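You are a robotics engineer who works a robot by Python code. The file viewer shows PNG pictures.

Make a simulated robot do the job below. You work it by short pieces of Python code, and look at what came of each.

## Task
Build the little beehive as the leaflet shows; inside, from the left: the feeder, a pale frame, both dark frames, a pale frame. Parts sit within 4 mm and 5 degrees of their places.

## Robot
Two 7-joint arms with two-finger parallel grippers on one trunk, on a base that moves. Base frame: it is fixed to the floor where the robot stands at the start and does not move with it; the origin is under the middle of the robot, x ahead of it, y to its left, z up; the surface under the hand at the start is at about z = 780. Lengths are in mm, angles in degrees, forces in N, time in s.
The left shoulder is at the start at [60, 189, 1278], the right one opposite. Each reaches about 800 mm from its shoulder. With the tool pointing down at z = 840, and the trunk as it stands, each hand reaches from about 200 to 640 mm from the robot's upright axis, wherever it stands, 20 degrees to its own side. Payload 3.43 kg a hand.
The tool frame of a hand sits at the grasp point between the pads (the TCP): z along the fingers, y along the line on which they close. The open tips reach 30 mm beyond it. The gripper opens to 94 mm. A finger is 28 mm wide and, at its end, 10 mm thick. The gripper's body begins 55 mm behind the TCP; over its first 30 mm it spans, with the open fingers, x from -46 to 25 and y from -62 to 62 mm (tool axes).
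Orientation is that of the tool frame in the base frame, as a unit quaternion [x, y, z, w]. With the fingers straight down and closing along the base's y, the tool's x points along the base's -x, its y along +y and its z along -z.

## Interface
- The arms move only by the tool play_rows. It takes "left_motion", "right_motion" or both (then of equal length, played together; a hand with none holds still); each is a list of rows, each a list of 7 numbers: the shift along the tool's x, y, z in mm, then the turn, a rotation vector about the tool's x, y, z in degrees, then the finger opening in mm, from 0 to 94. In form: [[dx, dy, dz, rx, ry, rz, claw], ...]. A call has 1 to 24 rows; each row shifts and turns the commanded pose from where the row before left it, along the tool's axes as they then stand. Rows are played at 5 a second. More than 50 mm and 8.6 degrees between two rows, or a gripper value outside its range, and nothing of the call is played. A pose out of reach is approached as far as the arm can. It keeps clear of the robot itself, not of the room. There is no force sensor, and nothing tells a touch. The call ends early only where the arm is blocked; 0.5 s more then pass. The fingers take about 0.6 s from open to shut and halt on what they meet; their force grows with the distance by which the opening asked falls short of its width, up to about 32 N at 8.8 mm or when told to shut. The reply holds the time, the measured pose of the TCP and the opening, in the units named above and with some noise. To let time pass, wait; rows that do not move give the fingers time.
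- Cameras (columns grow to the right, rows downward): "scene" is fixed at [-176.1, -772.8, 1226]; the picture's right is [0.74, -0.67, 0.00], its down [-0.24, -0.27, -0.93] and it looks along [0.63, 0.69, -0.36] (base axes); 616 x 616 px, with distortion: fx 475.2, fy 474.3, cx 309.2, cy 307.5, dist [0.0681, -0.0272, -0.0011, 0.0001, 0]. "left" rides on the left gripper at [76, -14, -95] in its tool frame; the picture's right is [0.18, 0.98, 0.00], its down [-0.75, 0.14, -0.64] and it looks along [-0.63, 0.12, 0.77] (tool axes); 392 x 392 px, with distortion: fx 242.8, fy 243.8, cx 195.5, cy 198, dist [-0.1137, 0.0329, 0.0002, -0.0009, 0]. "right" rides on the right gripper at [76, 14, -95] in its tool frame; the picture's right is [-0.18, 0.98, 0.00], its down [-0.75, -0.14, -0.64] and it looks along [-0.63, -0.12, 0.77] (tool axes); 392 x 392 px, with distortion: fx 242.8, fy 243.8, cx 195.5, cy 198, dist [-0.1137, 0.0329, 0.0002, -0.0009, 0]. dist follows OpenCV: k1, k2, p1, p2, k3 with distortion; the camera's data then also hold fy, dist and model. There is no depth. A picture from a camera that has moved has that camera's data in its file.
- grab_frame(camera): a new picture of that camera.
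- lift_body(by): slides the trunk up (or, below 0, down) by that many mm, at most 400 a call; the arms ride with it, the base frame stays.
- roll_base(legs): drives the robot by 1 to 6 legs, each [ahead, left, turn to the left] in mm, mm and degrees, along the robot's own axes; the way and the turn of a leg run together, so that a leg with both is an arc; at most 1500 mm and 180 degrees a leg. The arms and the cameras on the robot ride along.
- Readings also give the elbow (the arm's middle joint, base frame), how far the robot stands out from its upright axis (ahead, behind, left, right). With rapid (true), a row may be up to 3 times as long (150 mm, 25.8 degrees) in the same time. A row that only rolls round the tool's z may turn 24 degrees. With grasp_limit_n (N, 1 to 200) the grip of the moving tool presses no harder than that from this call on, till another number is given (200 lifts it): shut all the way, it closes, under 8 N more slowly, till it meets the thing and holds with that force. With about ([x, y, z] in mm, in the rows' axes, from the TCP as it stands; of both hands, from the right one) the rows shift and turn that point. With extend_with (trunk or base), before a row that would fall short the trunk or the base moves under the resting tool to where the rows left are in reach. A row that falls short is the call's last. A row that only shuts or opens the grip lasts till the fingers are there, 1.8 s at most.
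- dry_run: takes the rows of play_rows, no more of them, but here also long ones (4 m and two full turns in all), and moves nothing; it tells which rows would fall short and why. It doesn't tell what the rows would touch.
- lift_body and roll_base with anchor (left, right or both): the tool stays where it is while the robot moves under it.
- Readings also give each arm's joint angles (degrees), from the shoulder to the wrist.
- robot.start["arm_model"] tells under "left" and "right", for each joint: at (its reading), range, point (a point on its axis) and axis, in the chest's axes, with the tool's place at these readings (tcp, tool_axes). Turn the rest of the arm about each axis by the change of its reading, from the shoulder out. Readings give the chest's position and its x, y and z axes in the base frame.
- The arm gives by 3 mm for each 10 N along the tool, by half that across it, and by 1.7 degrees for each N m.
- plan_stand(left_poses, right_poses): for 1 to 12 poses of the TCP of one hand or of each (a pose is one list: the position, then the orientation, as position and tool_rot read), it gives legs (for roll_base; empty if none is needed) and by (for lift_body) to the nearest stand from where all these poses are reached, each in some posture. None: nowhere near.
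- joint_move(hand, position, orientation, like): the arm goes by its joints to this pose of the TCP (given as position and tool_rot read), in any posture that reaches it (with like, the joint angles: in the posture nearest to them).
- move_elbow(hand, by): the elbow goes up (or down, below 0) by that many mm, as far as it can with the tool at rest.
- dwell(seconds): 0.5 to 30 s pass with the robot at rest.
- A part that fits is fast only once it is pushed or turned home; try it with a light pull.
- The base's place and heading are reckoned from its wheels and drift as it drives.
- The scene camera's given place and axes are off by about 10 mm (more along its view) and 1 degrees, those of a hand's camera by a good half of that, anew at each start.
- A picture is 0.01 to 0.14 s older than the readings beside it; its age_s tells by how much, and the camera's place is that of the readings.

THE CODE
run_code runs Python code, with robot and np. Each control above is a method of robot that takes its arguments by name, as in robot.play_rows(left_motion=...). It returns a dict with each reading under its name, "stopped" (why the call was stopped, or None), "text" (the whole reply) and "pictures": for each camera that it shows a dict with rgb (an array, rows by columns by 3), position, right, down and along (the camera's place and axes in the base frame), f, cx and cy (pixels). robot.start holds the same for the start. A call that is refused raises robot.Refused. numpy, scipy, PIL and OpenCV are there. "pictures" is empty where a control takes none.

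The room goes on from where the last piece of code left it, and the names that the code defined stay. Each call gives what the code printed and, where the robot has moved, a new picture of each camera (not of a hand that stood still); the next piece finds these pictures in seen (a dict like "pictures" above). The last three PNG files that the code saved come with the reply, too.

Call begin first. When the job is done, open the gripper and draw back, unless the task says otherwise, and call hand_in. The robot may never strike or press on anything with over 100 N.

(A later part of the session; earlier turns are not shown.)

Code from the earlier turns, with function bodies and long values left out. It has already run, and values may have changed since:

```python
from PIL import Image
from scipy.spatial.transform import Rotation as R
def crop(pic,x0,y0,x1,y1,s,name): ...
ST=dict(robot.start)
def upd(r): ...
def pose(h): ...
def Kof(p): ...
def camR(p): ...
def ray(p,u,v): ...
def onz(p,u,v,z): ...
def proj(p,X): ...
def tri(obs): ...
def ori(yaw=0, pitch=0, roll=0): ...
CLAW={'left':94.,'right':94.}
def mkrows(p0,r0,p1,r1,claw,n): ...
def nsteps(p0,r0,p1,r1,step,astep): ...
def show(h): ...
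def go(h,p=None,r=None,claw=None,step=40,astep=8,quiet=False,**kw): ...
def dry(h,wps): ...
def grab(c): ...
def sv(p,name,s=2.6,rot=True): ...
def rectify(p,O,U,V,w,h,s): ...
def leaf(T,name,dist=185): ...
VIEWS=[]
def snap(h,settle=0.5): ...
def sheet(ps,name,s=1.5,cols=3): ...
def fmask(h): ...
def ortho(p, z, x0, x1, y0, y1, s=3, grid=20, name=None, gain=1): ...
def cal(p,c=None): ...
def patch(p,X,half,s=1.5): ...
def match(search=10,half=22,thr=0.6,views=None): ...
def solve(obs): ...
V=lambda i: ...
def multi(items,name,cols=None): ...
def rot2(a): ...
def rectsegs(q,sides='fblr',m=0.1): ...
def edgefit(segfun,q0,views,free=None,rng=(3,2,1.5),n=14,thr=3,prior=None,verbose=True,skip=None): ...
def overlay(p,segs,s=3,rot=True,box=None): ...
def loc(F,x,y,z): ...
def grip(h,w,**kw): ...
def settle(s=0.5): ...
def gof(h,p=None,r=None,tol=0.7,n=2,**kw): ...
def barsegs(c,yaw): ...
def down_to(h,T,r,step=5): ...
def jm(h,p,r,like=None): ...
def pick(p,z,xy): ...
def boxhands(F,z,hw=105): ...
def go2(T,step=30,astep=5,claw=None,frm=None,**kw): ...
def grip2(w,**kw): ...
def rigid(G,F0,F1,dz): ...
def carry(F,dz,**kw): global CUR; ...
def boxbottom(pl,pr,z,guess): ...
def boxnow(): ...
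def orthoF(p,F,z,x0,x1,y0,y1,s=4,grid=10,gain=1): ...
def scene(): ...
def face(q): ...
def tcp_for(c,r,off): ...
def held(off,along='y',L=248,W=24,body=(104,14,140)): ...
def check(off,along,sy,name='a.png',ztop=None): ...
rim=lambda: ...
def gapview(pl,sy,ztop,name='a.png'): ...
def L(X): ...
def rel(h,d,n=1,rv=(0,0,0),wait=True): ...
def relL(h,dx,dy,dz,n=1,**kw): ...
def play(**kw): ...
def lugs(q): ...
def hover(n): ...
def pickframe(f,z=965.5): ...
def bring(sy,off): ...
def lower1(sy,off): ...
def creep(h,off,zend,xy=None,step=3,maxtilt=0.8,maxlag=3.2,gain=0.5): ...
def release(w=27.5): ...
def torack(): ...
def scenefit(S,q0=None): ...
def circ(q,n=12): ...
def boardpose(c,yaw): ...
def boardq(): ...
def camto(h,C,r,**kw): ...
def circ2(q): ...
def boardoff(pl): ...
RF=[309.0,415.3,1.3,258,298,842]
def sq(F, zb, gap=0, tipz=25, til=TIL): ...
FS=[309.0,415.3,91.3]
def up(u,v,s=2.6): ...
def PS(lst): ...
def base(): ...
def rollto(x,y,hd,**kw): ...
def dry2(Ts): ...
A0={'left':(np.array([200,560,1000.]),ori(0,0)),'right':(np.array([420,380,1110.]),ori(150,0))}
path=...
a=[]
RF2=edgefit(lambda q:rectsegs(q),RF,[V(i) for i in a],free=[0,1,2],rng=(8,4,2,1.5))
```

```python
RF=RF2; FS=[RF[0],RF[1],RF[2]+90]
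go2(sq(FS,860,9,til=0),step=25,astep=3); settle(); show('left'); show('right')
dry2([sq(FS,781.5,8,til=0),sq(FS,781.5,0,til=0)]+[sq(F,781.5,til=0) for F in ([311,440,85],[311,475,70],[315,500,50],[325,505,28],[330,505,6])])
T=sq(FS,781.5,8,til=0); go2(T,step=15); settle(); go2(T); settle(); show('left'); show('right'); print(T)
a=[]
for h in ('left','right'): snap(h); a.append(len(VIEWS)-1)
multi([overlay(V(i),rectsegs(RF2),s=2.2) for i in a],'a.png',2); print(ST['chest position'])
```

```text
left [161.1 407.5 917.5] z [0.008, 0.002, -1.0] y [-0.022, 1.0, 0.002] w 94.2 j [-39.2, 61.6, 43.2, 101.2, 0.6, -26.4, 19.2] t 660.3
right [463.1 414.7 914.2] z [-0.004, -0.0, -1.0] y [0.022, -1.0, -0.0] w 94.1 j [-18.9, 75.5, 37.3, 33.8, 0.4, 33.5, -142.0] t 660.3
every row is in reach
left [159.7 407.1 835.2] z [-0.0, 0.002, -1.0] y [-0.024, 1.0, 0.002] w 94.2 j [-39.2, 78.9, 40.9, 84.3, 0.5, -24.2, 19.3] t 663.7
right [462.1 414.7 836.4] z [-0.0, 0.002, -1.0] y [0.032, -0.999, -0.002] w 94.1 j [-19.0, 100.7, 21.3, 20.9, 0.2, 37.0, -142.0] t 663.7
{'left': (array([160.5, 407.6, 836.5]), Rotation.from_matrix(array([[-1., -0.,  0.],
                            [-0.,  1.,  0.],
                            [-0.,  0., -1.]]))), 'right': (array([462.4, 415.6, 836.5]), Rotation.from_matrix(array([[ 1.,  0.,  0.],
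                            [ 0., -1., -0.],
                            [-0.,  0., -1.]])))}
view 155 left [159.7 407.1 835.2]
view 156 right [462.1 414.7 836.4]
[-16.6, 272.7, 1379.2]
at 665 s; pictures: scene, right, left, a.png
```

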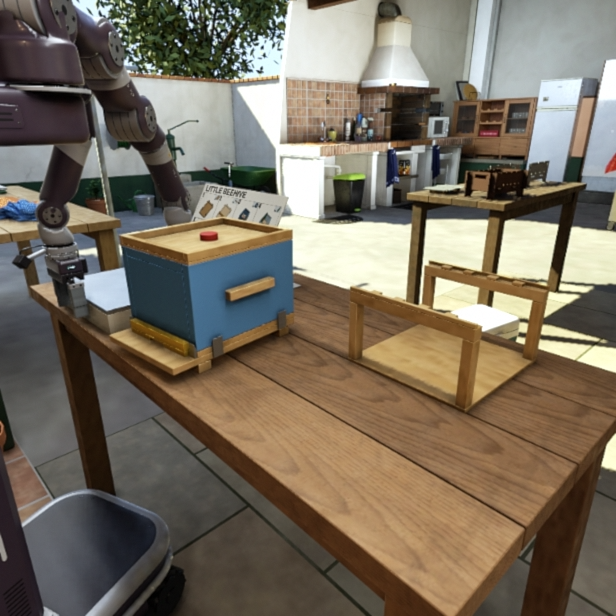

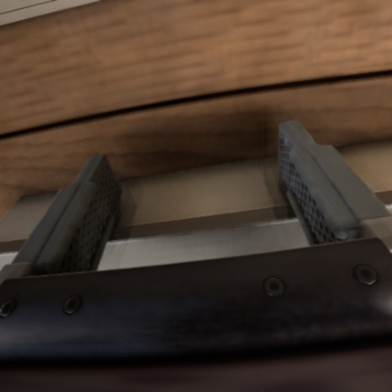

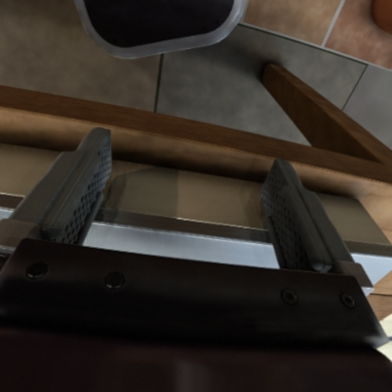

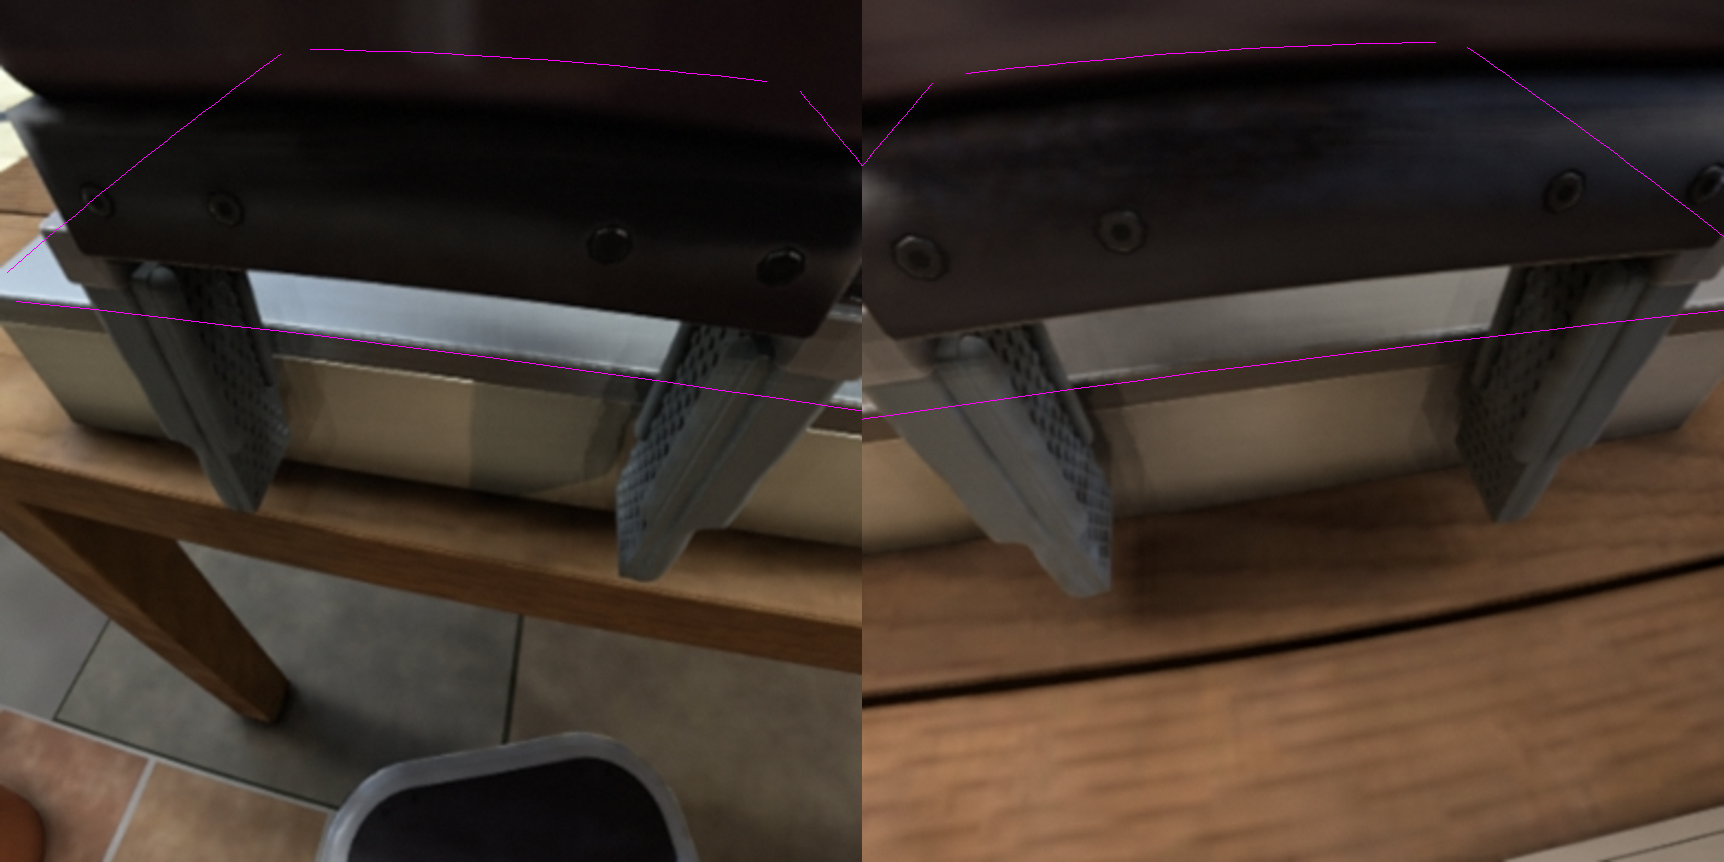

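```python
ortho(V(152),781.5,400,620,200,700,2,20,'a.png')
CUR=sq(FS,781.5,8,til=0)
def mv(F,zb,gap,til=0,step=10,astep=2.5,tipz=25,quiet=False,**kw):
    global CUR
    T=sq(F,zb,gap,tipz=tipz,til=til); go2(T,frm=CUR,step=step,astep=astep,**kw); CUR=T; settle()
    if not quiet: rep(F)
def rep(F):
    M=R.from_euler('z',-F[2],degrees=True); pl,pr=pose('left')[0],pose('right')[0]
    print('sep %.1f cmd %.1f'%(M.apply(pl-pr)[1],M.apply(CUR['left'][0]-CUR['right'][0])[1]),*[(h[0],M.apply(pose(h)[0]-CUR[h][0]).round(1).tolist(),M.apply(np.degrees((pose(h)[1]*CUR[h][1].inv()).as_rotvec())).round(1).tolist()) for h in CUR])
rep(FS)
for g in (4,2,1,0,-1,-2,-3):
    mv(FS,781.5,g); 
```

```text
sep 302.5 cmd 302.0 ('l', [-0.5, 0.8, -1.3], [-0.0, -0.1, -0.1]) ('r', [-0.8, 0.3, -0.1], [-0.0, -0.1, 0.3])
sep 293.8 cmd 294.0 ('l', [0.2, 1.3, -1.2], [-0.0, -0.1, -0.1]) ('r', [-1.9, 1.5, -1.0], [-0.0, -0.1, 0.3])
sep 290.6 cmd 290.0 ('l', [0.2, 0.8, -3.0], [-0.0, -0.1, -0.1]) ('r', [-1.8, 0.1, -0.1], [-0.0, -0.2, 0.2])
sep 289.9 cmd 288.0 ('l', [0.5, 1.3, -2.7], [-0.0, -0.1, -0.1]) ('r', [-1.8, -0.7, -0.4], [0.2, -0.2, -0.0])
sep 289.7 cmd 286.0 ('l', [0.5, 2.3, -2.6], [0.1, -0.1, -0.1]) ('r', [-1.7, -1.5, -0.3], [0.1, -0.2, -0.0])
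sep 289.6 cmd 284.0 ('l', [0.7, 3.2, -2.5], [0.2, -0.2, -0.0]) ('r', [-1.7, -2.5, -0.2], [0.1, -0.3, -0.0])
sep 288.8 cmd 282.0 ('l', [0.7, 4.2, -2.5], [0.3, -0.2, -0.0]) ('r', [-1.8, -2.7, 0.3], [-0.0, -0.3, -0.0])
sep 288.6 cmd 280.0 ('l', [0.6, 5.5, -2.6], [0.2, -0.2, 0.1]) ('r', [-1.4, -3.2, 0.4], [-0.1, -0.3, 0.1])
at 672 s; pictures: scene, right, left, a.png
```

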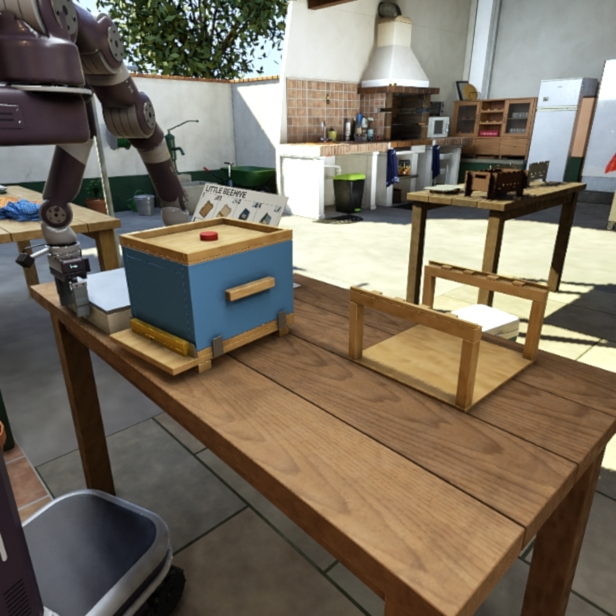

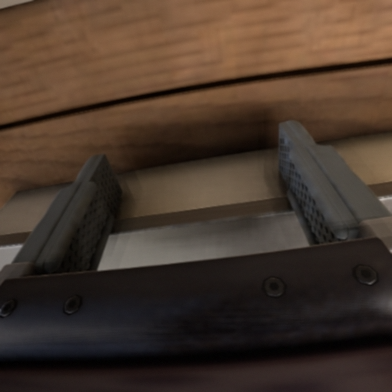

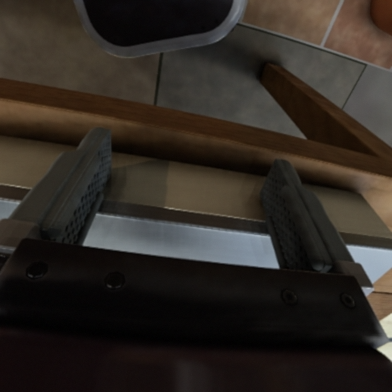

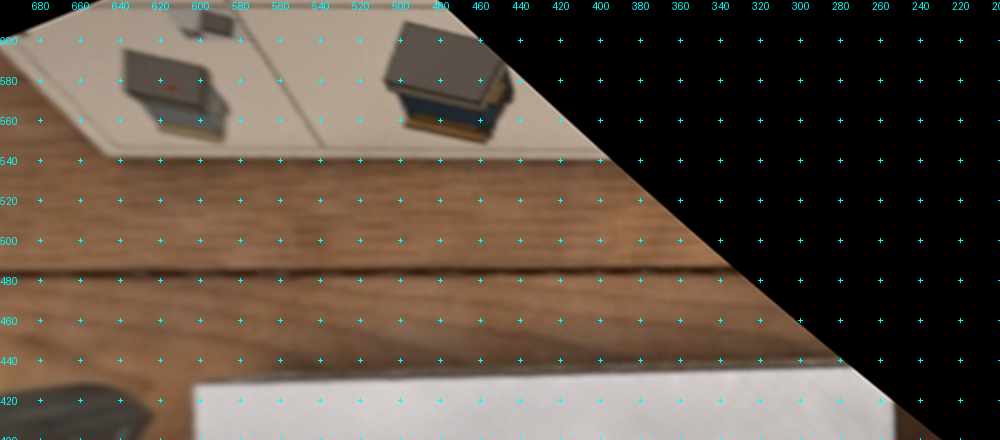

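```python
def both():
    a=[]
    for h in ('left','right'): snap(h,0); a.append(len(VIEWS)-1)
    return a
a0=both()
mv(FS,786,-3,step=3); mv(FS,793,-3,step=3)
a1=both()
def hv(i,s=2.2): return Image.fromarray(VIEWS[i]['rgb'].astype(np.uint8)).resize((int(392*s),)*2,Image.BICUBIC).rotate(180).crop((0,int(110*s),int(392*s),int(330*s)))
multi([hv(i) for i in a0+a1],'a.png',2)
sc=scene(); crop(sc,20,230,180,370,5,'b.png')
```

```text
view 157 left [166.  408.4 833.9]
view 158 right [454.6 414.  836.9]
sep 291.2 cmd 280.0 ('l', [3.6, 6.5, -3.2], [0.7, -0.4, -0.1]) ('r', [-1.2, -4.7, -1.0], [-0.2, -0.5, -0.0])
sep 291.4 cmd 280.0 ('l', [2.9, 6.7, -3.8], [0.6, -0.2, -0.1]) ('r', [-0.5, -4.7, -2.5], [-0.2, -0.3, 0.1])
view 159 left [164.7 410.6 844.2]
view 160 right [456.1 414.9 845.5]
at 675 s; pictures: scene, right, left, a.png, b.png
```

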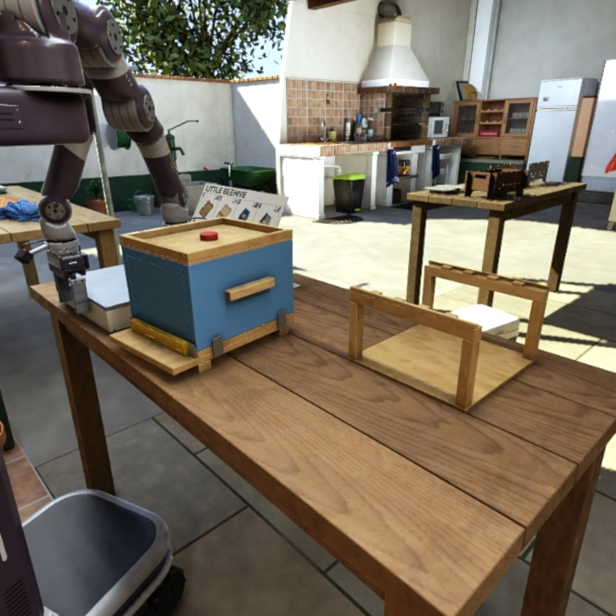

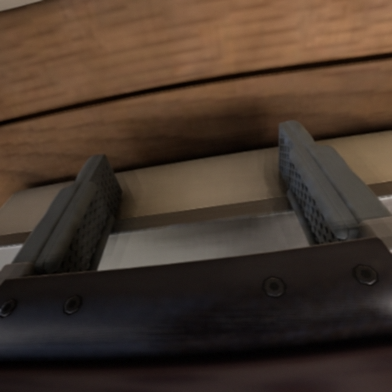

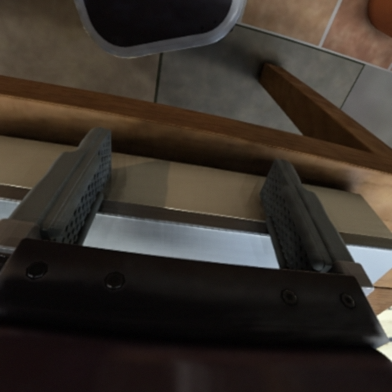

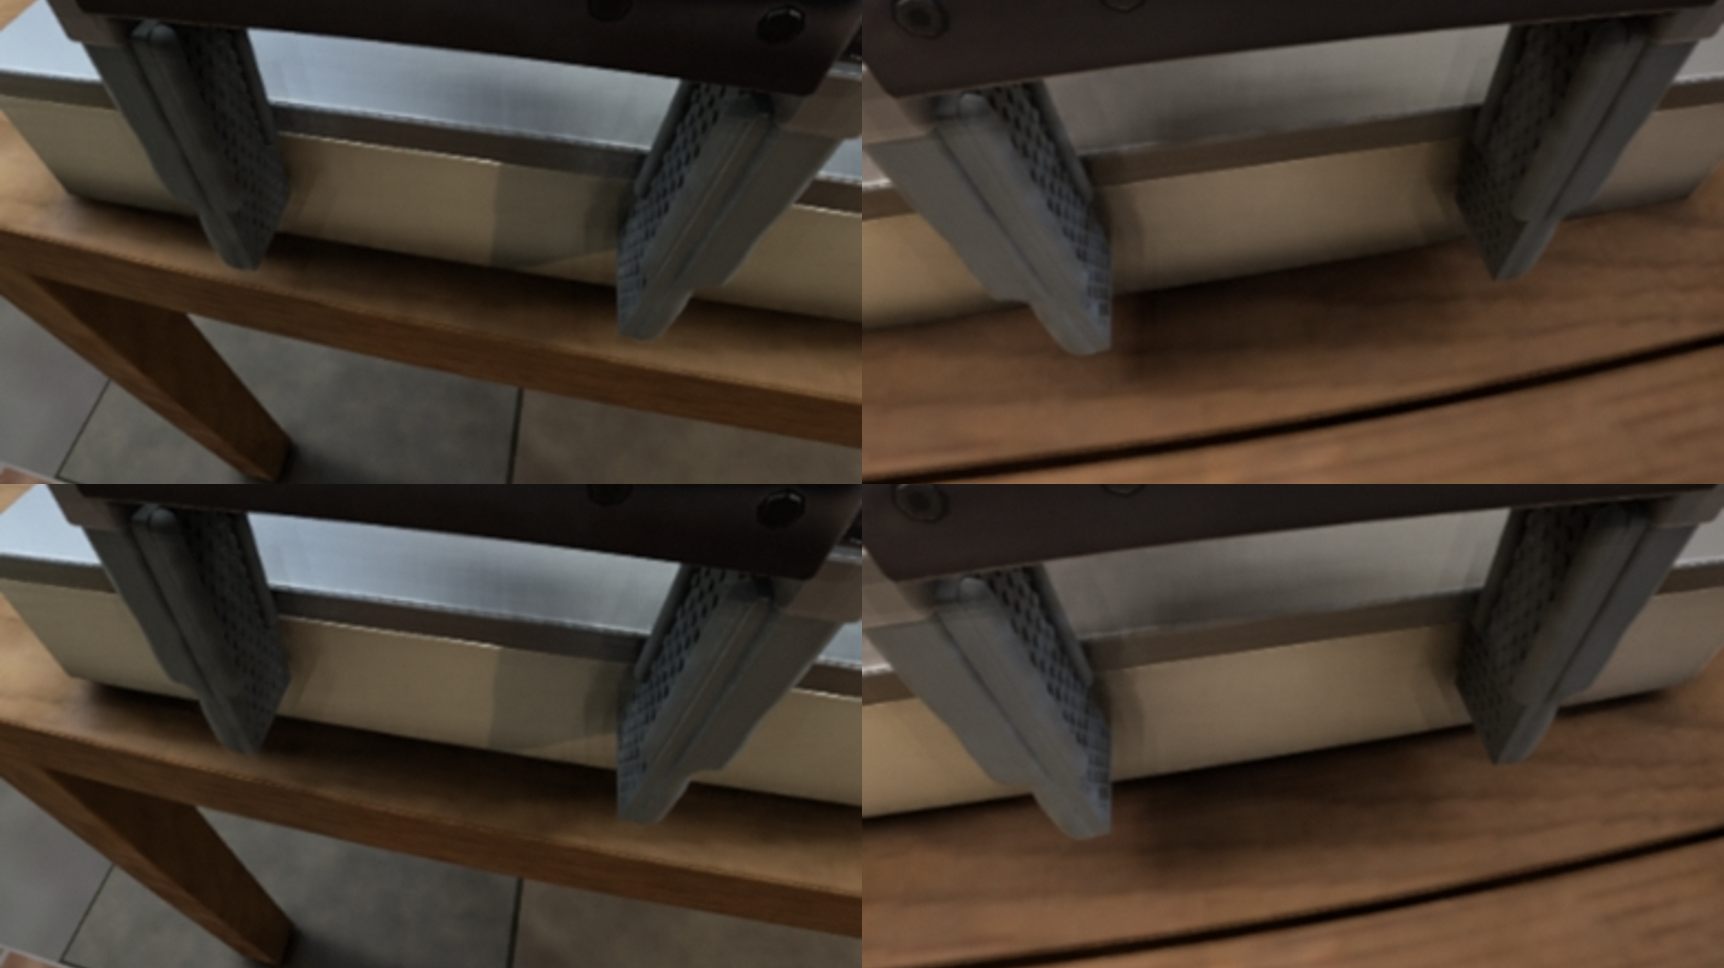

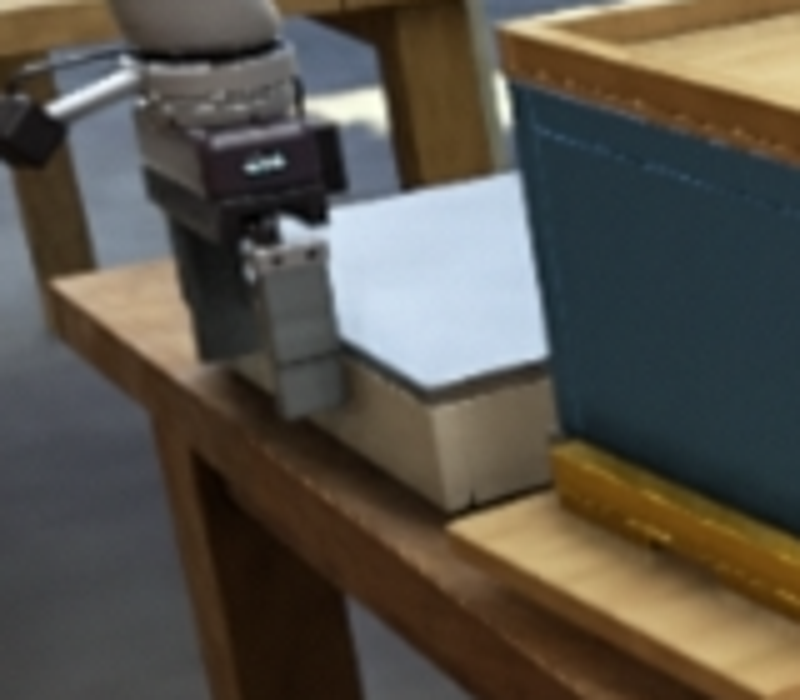

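```python
STATE=np.array(FS+[793,-3],float)
def arc(F,zb,gap,step=8,astep=2.0,quiet=False,drytest=False,til=0):
    global CUR,STATE
    S1=np.array(list(F)+[zb,gap],float); d=S1-STATE
    n=int(max(1,np.ceil(np.linalg.norm(d[[0,1,3]])/step),np.ceil(abs(d[2])/astep)))
    rows={'left':[],'right':[]}; c=CUR
    for i in range(1,n+1):
        s=STATE+d*i/n; T=sq(list(s[:3]),s[3],s[4],til=til)
        for h in rows: rows[h]+=mkrows(*c[h],*T[h],CLAW[h],1)
        c=T
    assert n<=24
    t=robot.dry_run(left_motion=rows['left'],right_motion=rows['right'])['text']
    if 'every row is in reach' not in t: raise RuntimeError('dry run: '+t)
    if drytest: return
    play(left_motion=rows['left'],right_motion=rows['right']); CUR=c; STATE=S1; settle()
    if not quiet: rep(F); print('    j',ST['left_joint angles'],ST['right_joint angles'],ST['chest position'][2])
arc([311,440,85],793,-3); arc([311,475,70],793,-3); arc([313,500,50],793,-3)
a2=both(); multi([hv(i) for i in a1+a2],'a.png',2)
```

```text
sep 289.3 cmd 280.0 ('l', [3.8, 6.6, -2.0], [0.6, -0.1, -0.4]) ('r', [-2.2, -2.7, -2.1], [-0.1, 0.1, -0.2])
    j [-25.5, 76.5, 42.0, 86.6, 0.5, -24.6, -1.1] [-20.9, 96.0, 24.8, 23.5, -0.3, 35.4, -132.8] 1379.8
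sep 288.5 cmd 280.0 ('l', [-0.5, 6.9, -1.7], [0.7, 0.5, 0.7]) ('r', [-2.8, -1.6, -1.5], [-0.1, -0.1, -0.0])
    j [-6.0, 76.1, 40.6, 85.6, 0.1, -21.6, -34.3] [-21.4, 93.2, 27.8, 25.7, 0.0, 33.1, -117.8] 1379.0
sep 287.8 cmd 280.0 ('l', [-3.4, 3.2, -2.3], [0.6, 0.5, 0.5]) ('r', [-3.4, -4.6, -1.0], [0.1, 0.0, -0.1])
    j [6.5, 77.5, 35.3, 80.4, 1.7, -12.6, -68.5] [-21.4, 85.4, 38.1, 29.6, 0.1, 26.8, -97.8] 1381.5
view 161 left [201.1 589.5 845.7]
view 162 right [421.6 404.5 847. ]
at 682 s; pictures: scene, right, left, a.png
```

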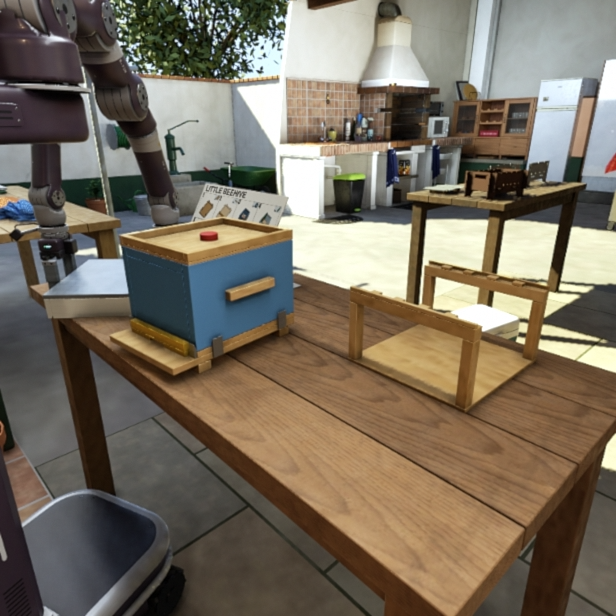

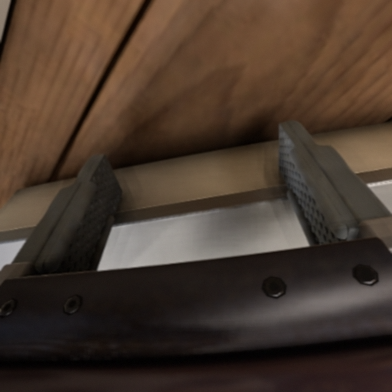

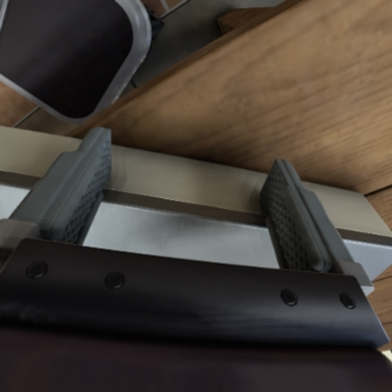

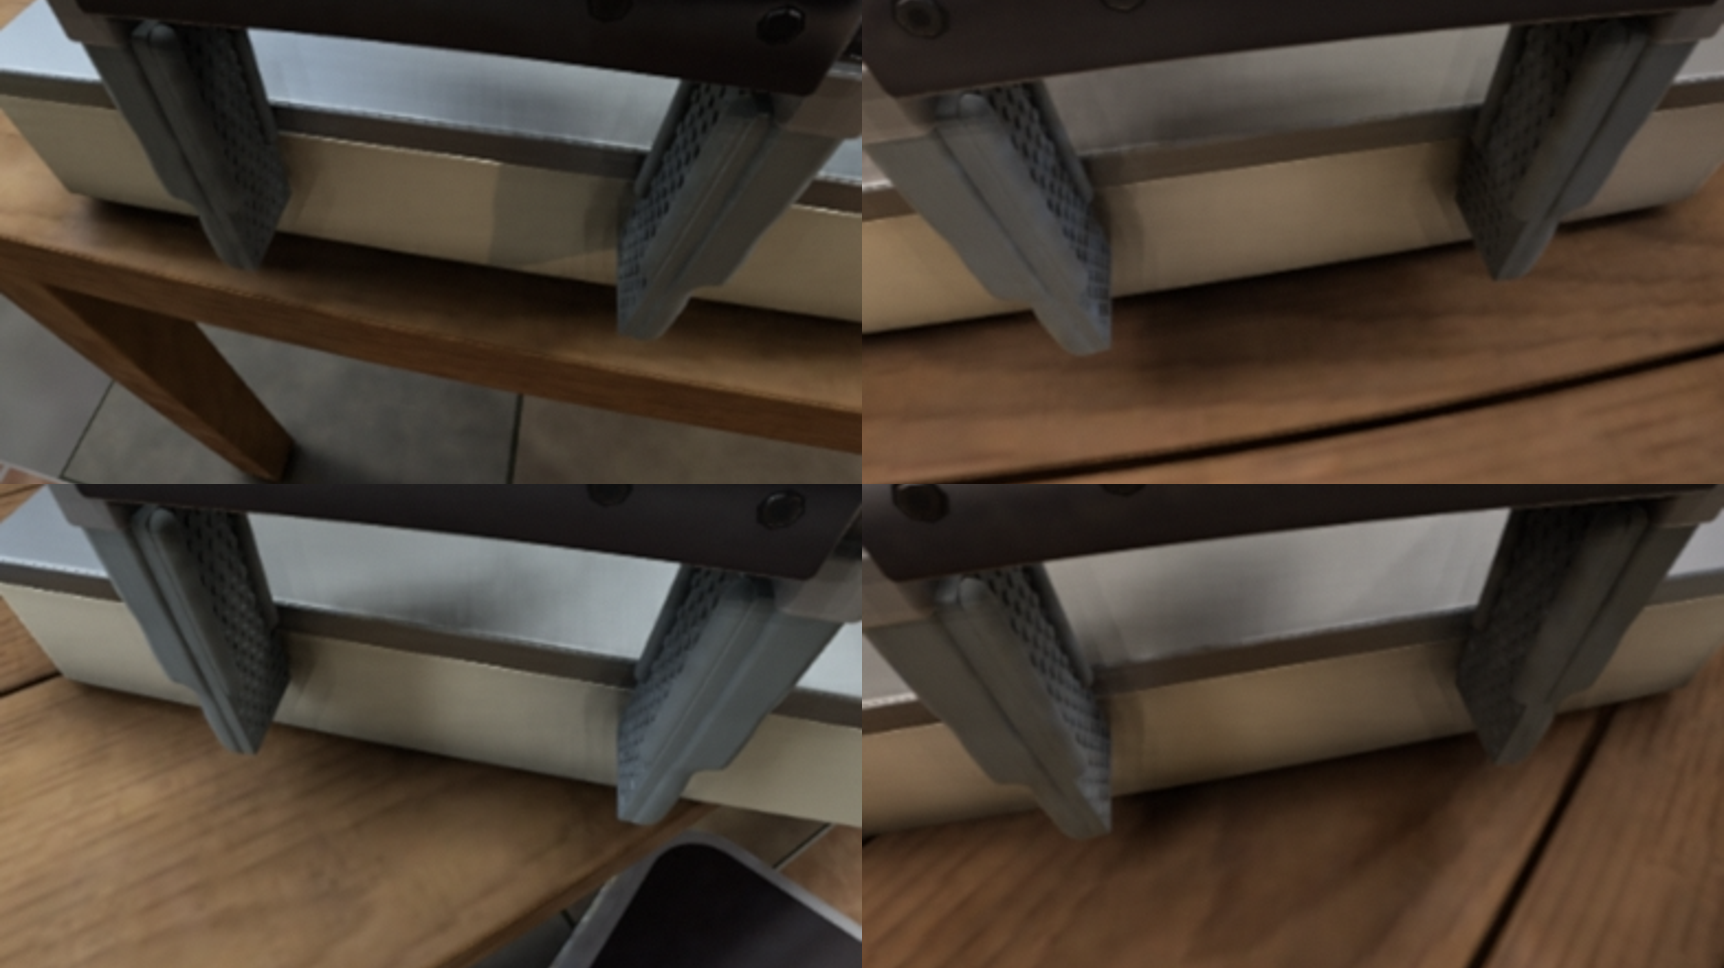

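```python
def held(a):
    # fit roof top edge + colour edge in both hand views; returns z of top at two finger stations per side
    out={}
    for i in a:
        p=V(i); h=p['hand']; tcp,r=p['tcp'],p['rot']
        o=tcp+r.apply([-15,-40,-25]); im=rectify(p,o,r.apply([0,1,0]),r.apply([0,0,1]),80,60,5).astype(float)
        res=[]
        for c0,c1 in((75,125),(275,325)):
            pr=im[:,c0:c1].mean(1); g=np.linalg.norm(pr[6:]-pr[:-6],axis=1); lum=pr.sum(1); dl=lum[6:]-lum[:-6]
            k=np.argmin(dl[:220]); k2=k+25+np.argmax(dl[k+25:k+70]); res.append((round((k+3)/5-25,1),round((k2+3)/5-25,1)))
        out[h]=res
    return out
for a in (a0,a1,a2): print(held(a))
arc([322,505,28],792,-3); a3=both(); print(held(a3))
arc([330,505,6],792,-3); a4=both(); print(held(a4))
multi([hv(i) for i in a3+a4],'a.png',2)
```

```text
{'left': [(np.float64(-9.8), np.float64(0.4)), (np.float64(-9.2), np.float64(0.2))], 'right': [(np.float64(-4.2), np.float64(5.4)), (np.float64(-3.8), np.float64(5.2))]}
{'left': [(np.float64(-11.4), np.float64(-0.8)), (np.float64(-10.0), np.float64(-1.0))], 'right': [(np.float64(-8.8), np.float64(0.8)), (np.float64(-8.4), np.float64(0.4))]}
{'left': [(np.float64(-0.2), np.float64(11.2)), (np.float64(-1.0), np.float64(10.0))], 'right': [(np.float64(1.8), np.float64(12.8)), (np.float64(2.6), np.float64(14.2))]}
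sep 288.5 cmd 280.0 ('l', [0.9, 4.2, -1.8], [0.1, -0.2, 0.2]) ('r', [-4.0, -4.3, -1.2], [0.0, 0.2, 0.2])
    j [8.8, 80.8, 28.3, 72.2, 2.4, -1.7, -93.9] [-21.7, 77.1, 47.9, 37.1, 0.0, 18.1, -75.6] 1382.0
view 163 left [255.1 632.7 845.2]
view 164 right [386.2 375.7 845.8]
{'left': [(np.float64(-1.4), np.float64(9.4)), (np.float64(0.6), np.float64(9.8))], 'right': [(np.float64(3.2), np.float64(14.4)), (np.float64(5.0), np.float64(14.6))]}
sep 287.7 cmd 280.0 ('l', [-0.1, 2.2, -0.2], [0.4, -0.4, 0.8]) ('r', [-1.9, -5.5, -1.1], [-0.3, 0.3, 0.9])
    j [6.2, 86.5, 20.6, 62.1, -0.7, 10.1, -109.6] [-24.7, 71.3, 55.1, 43.4, -0.1, 10.6, -51.2] 1382.0
view 165 left [315.  646.4 846.8]
view 166 right [343.3 360.1 845.9]
{'left': [(np.float64(4.0), np.float64(13.2)), (np.float64(4.4), np.float64(13.6))], 'right': [(np.float64(4.6), np.float64(15.4)), (np.float64(4.8), np.float64(16.2))]}
at 689 s; pictures: scene, right, left, a.png
```

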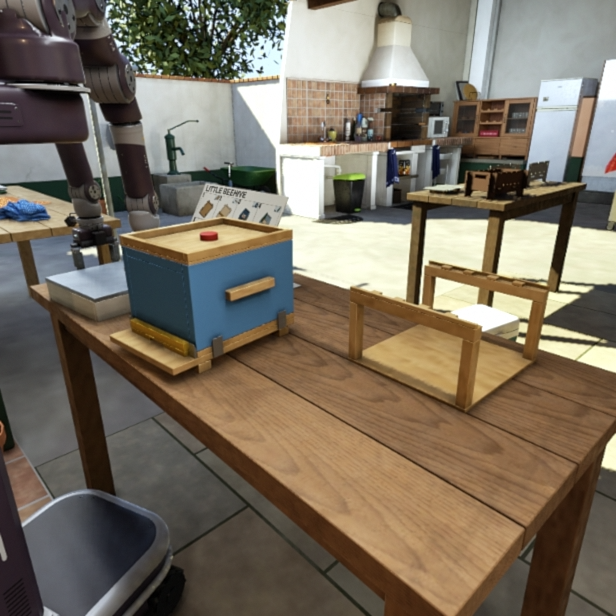

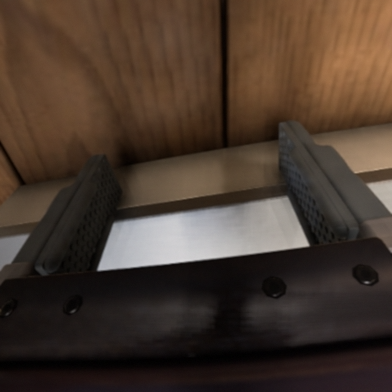

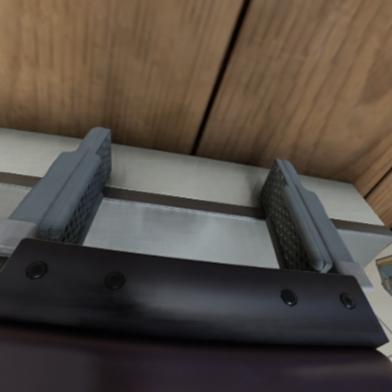

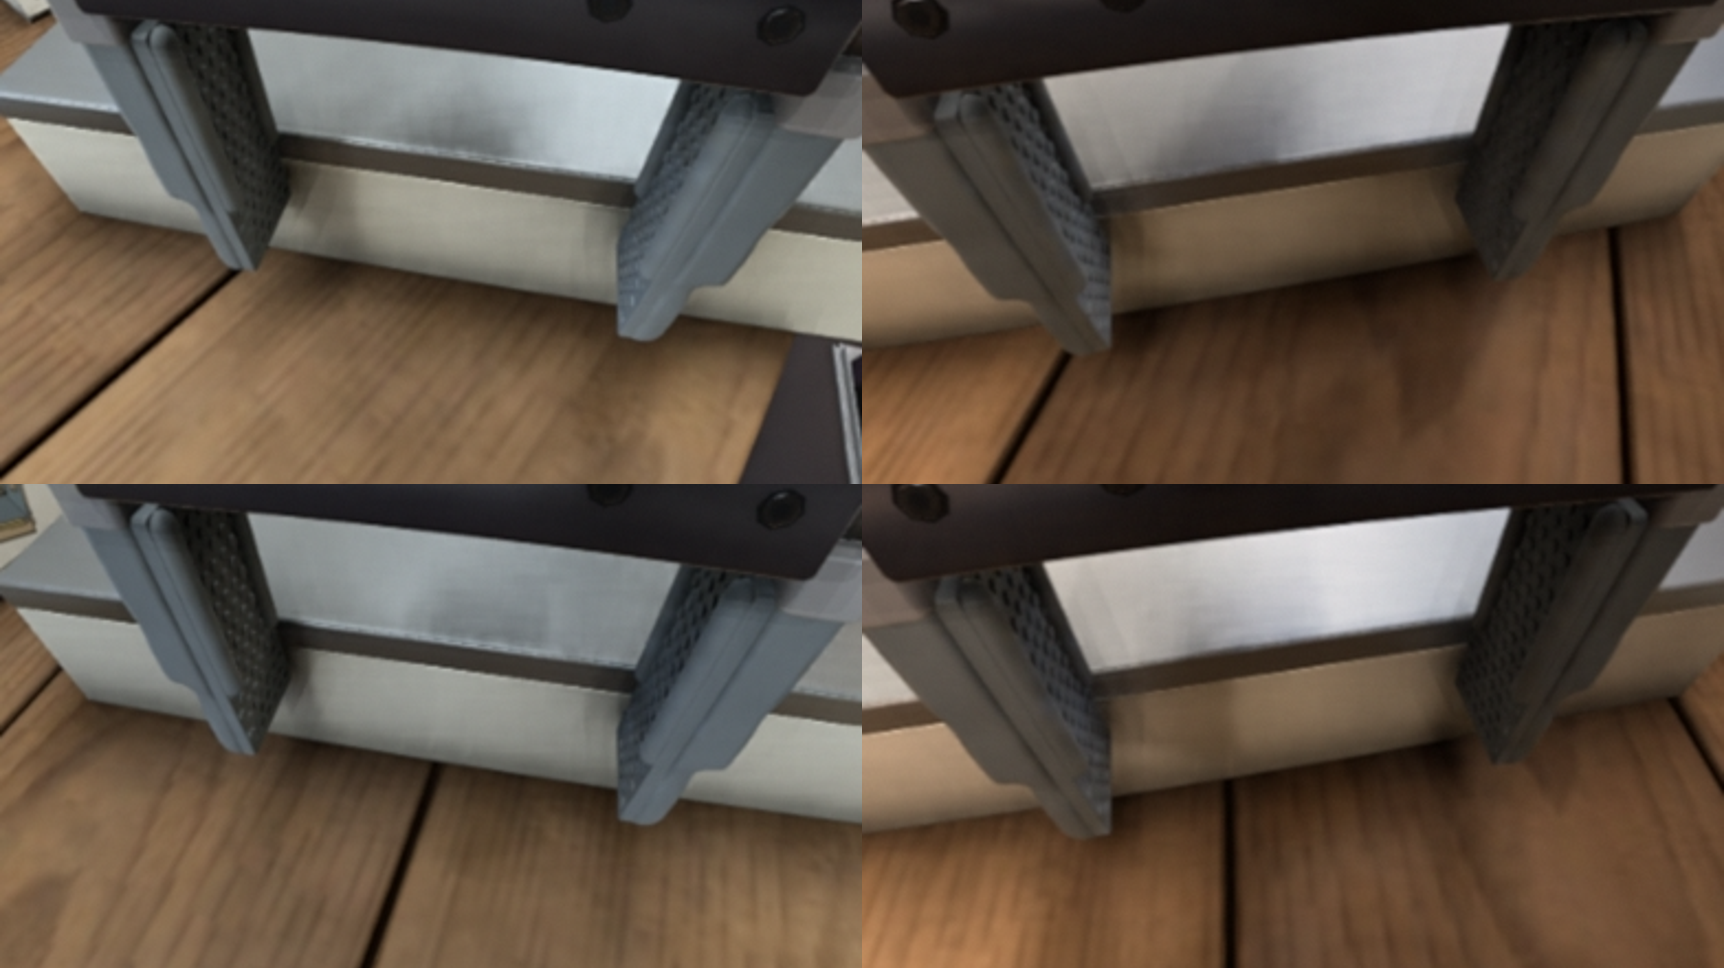

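```python
arc([330,505,6],792,10,step=4)
T=sq([330,505,6],900,10,til=0); go2(T,frm=CUR,step=20); CUR=T; settle()
a=both()
RF=edgefit(lambda q:rectsegs(q),[330,505,6,298,258,842],[V(i) for i in a],free=[0,1,2],rng=(8,4,2,1.5))
multi([overlay(V(i),rectsegs(RF),s=2.2) for i in a],'a.png',2); show('left'); show('right')
```

```text
sep 307.9 cmd 306.0 ('l', [0.4, 0.6, -0.9], [0.2, -0.1, -0.1]) ('r', [0.3, -1.3, -0.1], [0.0, 0.0, 0.2])
    j [7.8, 87.3, 19.9, 61.0, -0.3, 11.4, -112.4] [-23.3, 70.4, 56.1, 44.2, -0.1, 9.3, -52.0] 1382.0
view 167 left [315.6 659.2 954.2]
view 168 right [345.1 351.5 955.2]
[328.98, 503.67, 7.12, 298.0, 258.0, 842.0] n 36 med px 0.12
left [315.6 659.2 954.2] z [0.001, 0.004, -1.0] y [0.995, 0.103, 0.002] w 94.2 j [7.8, 66.2, 24.4, 78.2, -0.3, 10.8, -112.4] t 691.9
right [345.1 351.5 955.2] z [-0.001, -0.001, -1.0] y [-0.994, -0.113, 0.001] w 94.1 j [-23.4, 44.0, 65.9, 59.0, -0.1, 11.1, -51.9] t 691.9
at 692 s; pictures: scene, right, left, a.png
```

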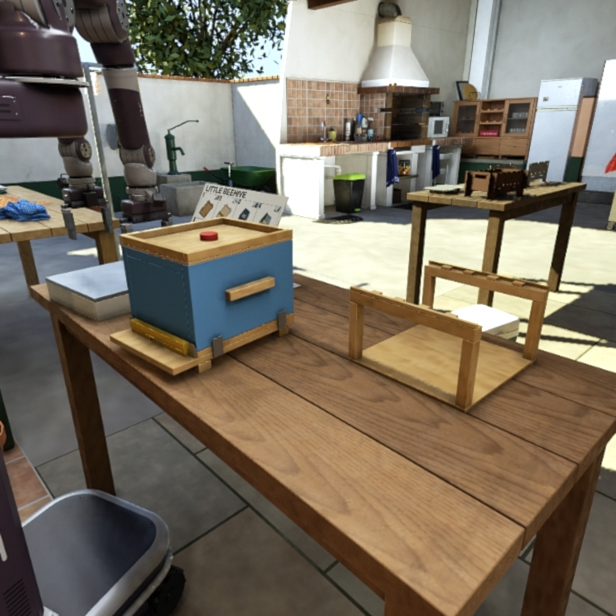

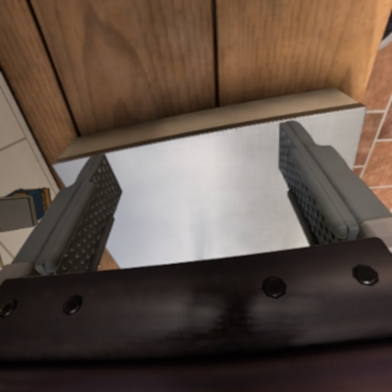

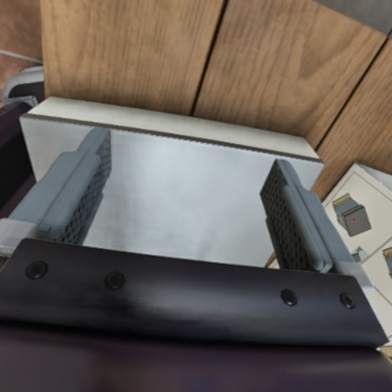

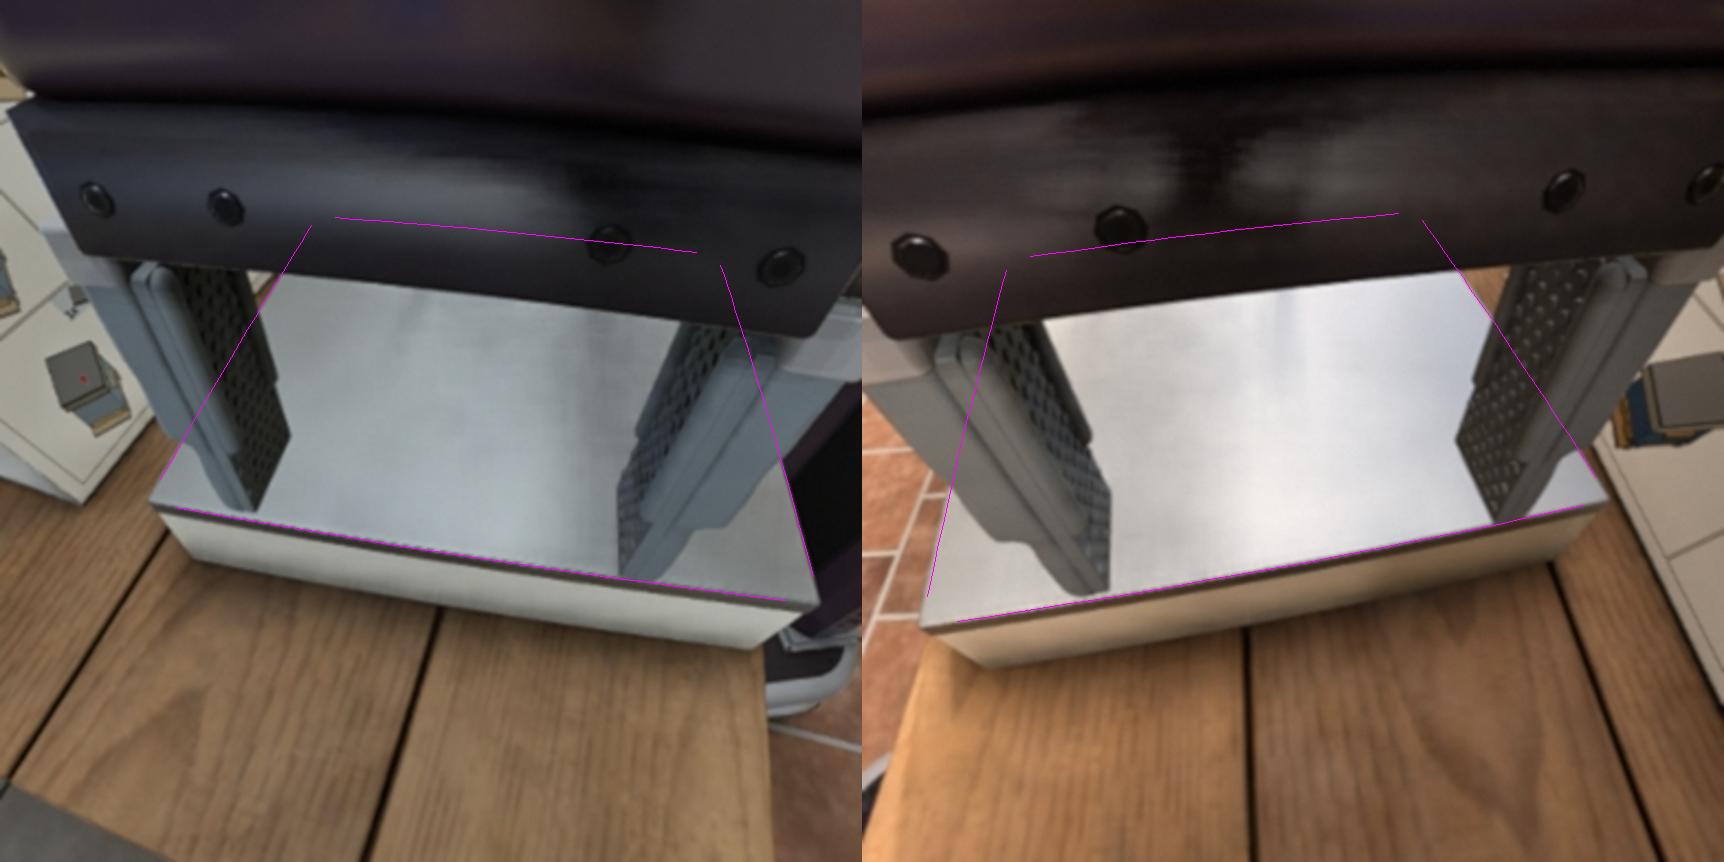

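```python
res=rollto(-75,350,7,anchor='both'); show('left'); show('right')
res=upd(robot.lift_body(by=-200,anchor='both')); print(res['stopped']); show('left'); show('right'); print(ST['chest position'],ST['trunk travel left (down, up)'])
a=both()
RF=edgefit(lambda q:rectsegs(q),RF,[V(i) for i in a],free=[0,1,2],rng=(8,4,2,1.5))
```

```text
stopped None [-74.9 348.1   7.1]
left [319.2 657.5 953.9] z [-0.006, 0.003, -1.0] y [0.995, 0.095, -0.006] w 94.2 j [10.8, 64.4, 26.3, 81.1, -0.8, 8.4, -101.6] t 694.6
right [346.4 350.2 954.7] z [-0.007, 0.001, -1.0] y [-0.994, -0.105, 0.007] w 94.1 j [-21.1, 51.5, 57.8, 51.4, 0.8, 19.4, -68.7] t 694.6
None
left [318.9 659.  955.5] z [-0.006, 0.003, -1.0] y [0.995, 0.095, -0.006] w 94.2 j [10.8, 62.2, 28.6, 80.4, -0.7, 9.0, -101.8] t 696.8
right [347.1 350.4 956.3] z [-0.007, 0.001, -1.0] y [-0.994, -0.105, 0.007] w 94.1 j [-21.1, 49.6, 59.6, 50.8, 0.7, 20.2, -68.6] t 696.8
[-73.0, 348.8, 1385.4] [-958.0, 32.0]
view 169 left [318.9 659.  955.5]
view 170 right [347.1 350.4 956.3]
[329.61, 503.04, 6.93, 298.0, 258.0, 842.0] n 38 med px 0.33
at 697 s; pictures: scene
```

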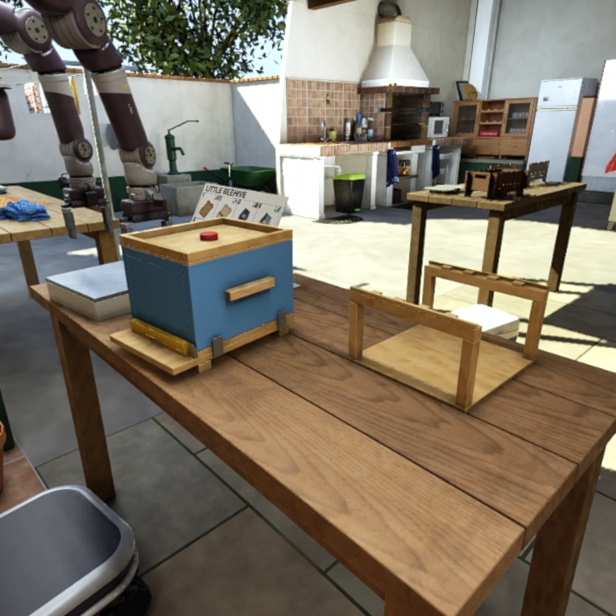

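```python
print(res['text'])
```

```text
time_s: 696.8
left_position: [318.9, 659.0, 955.5]
left_tool_rot: [0.673, 0.74, -0.001, -0.003]
left_grip_width: 94.2
left_joint angles: [10.8, 62.2, 28.6, 80.4, -0.7, 9.0, -101.8]
left_elbow: [243.4, 631.9, 1424.1]
right_position: [347.1, 350.4, 956.3]
right_tool_rot: [0.743, -0.669, -0.003, 0.002]
right_grip_width: 94.1
right_joint angles: [-21.1, 49.6, 59.6, 50.8, 0.7, 20.2, -68.6]
right_elbow: [238.3, 290.7, 1403.8]
right hand out of reach, approached as far as the arm can: row 1
trunk travel left (down, up): [-958.0, 32.0]
robot x, y, heading: [-74.9, 348.1, 7.2]
stands out: [492.0, 250.0, 364.0, 273.0]
chest position: [-73.0, 348.8, 1385.4]
chest axes: [[0.9924, 0.1227, -0.0021], [-0.1227, 0.9924, -0.0007], [0.002, 0.001, 1.0]]
at 697 s; pictures: none, as the robot has not moved
```

```python
FR=[RF[0],RF[1],RF[2]]
T=sq(FR,1090,10,til=0); go2(T,step=25); settle(); show('left'); show('right'); print(ST['chest position'])
res=upd(robot.lift_body(by=-200)); print(res['stopped']); show('left'); show('right'); print(ST['chest position'],ST['trunk travel left (down, up)'])
dry2([sq(FR,870,10,til=12),sq(FR,781.5,10,til=12),sq(FR,781.5,-5,til=12),sq(FR,830,-5,til=12)])
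```

```text
left [ 308.5  653.5 1145.7] z [0.0, -0.003, -1.0] y [0.993, 0.119, -0.0] w 94.2 j [10.7, 29.0, 25.5, 102.8, 0.5, 22.6, -101.3] t 700.1
right [ 347.8  349.8 1143.3] z [-0.002, 0.004, -1.0] y [-0.993, -0.121, 0.001] w 94.1 j [-20.7, 14.9, 57.9, 72.8, 0.4, 34.2, -69.6] t 700.1
[-74.2, 348.4, 1386.0]
None
left [308.1 653.9 947. ] z [0.0, -0.003, -1.0] y [0.993, 0.119, -0.0] w 94.2 j [10.6, 29.2, 25.3, 102.9, 0.5, 22.5, -101.3] t 703.1
right [347.6 348.2 943. ] z [-0.0, 0.003, -1.0] y [-0.993, -0.121, -0.0] w 94.1 j [-20.8, 14.4, 59.2, 71.6, 0.4, 34.6, -69.5] t 703.1
[-72.8, 348.8, 1187.1] [-758.0, 232.0]
every row is in reach
at 703 s; pictures: scene, right, left
```

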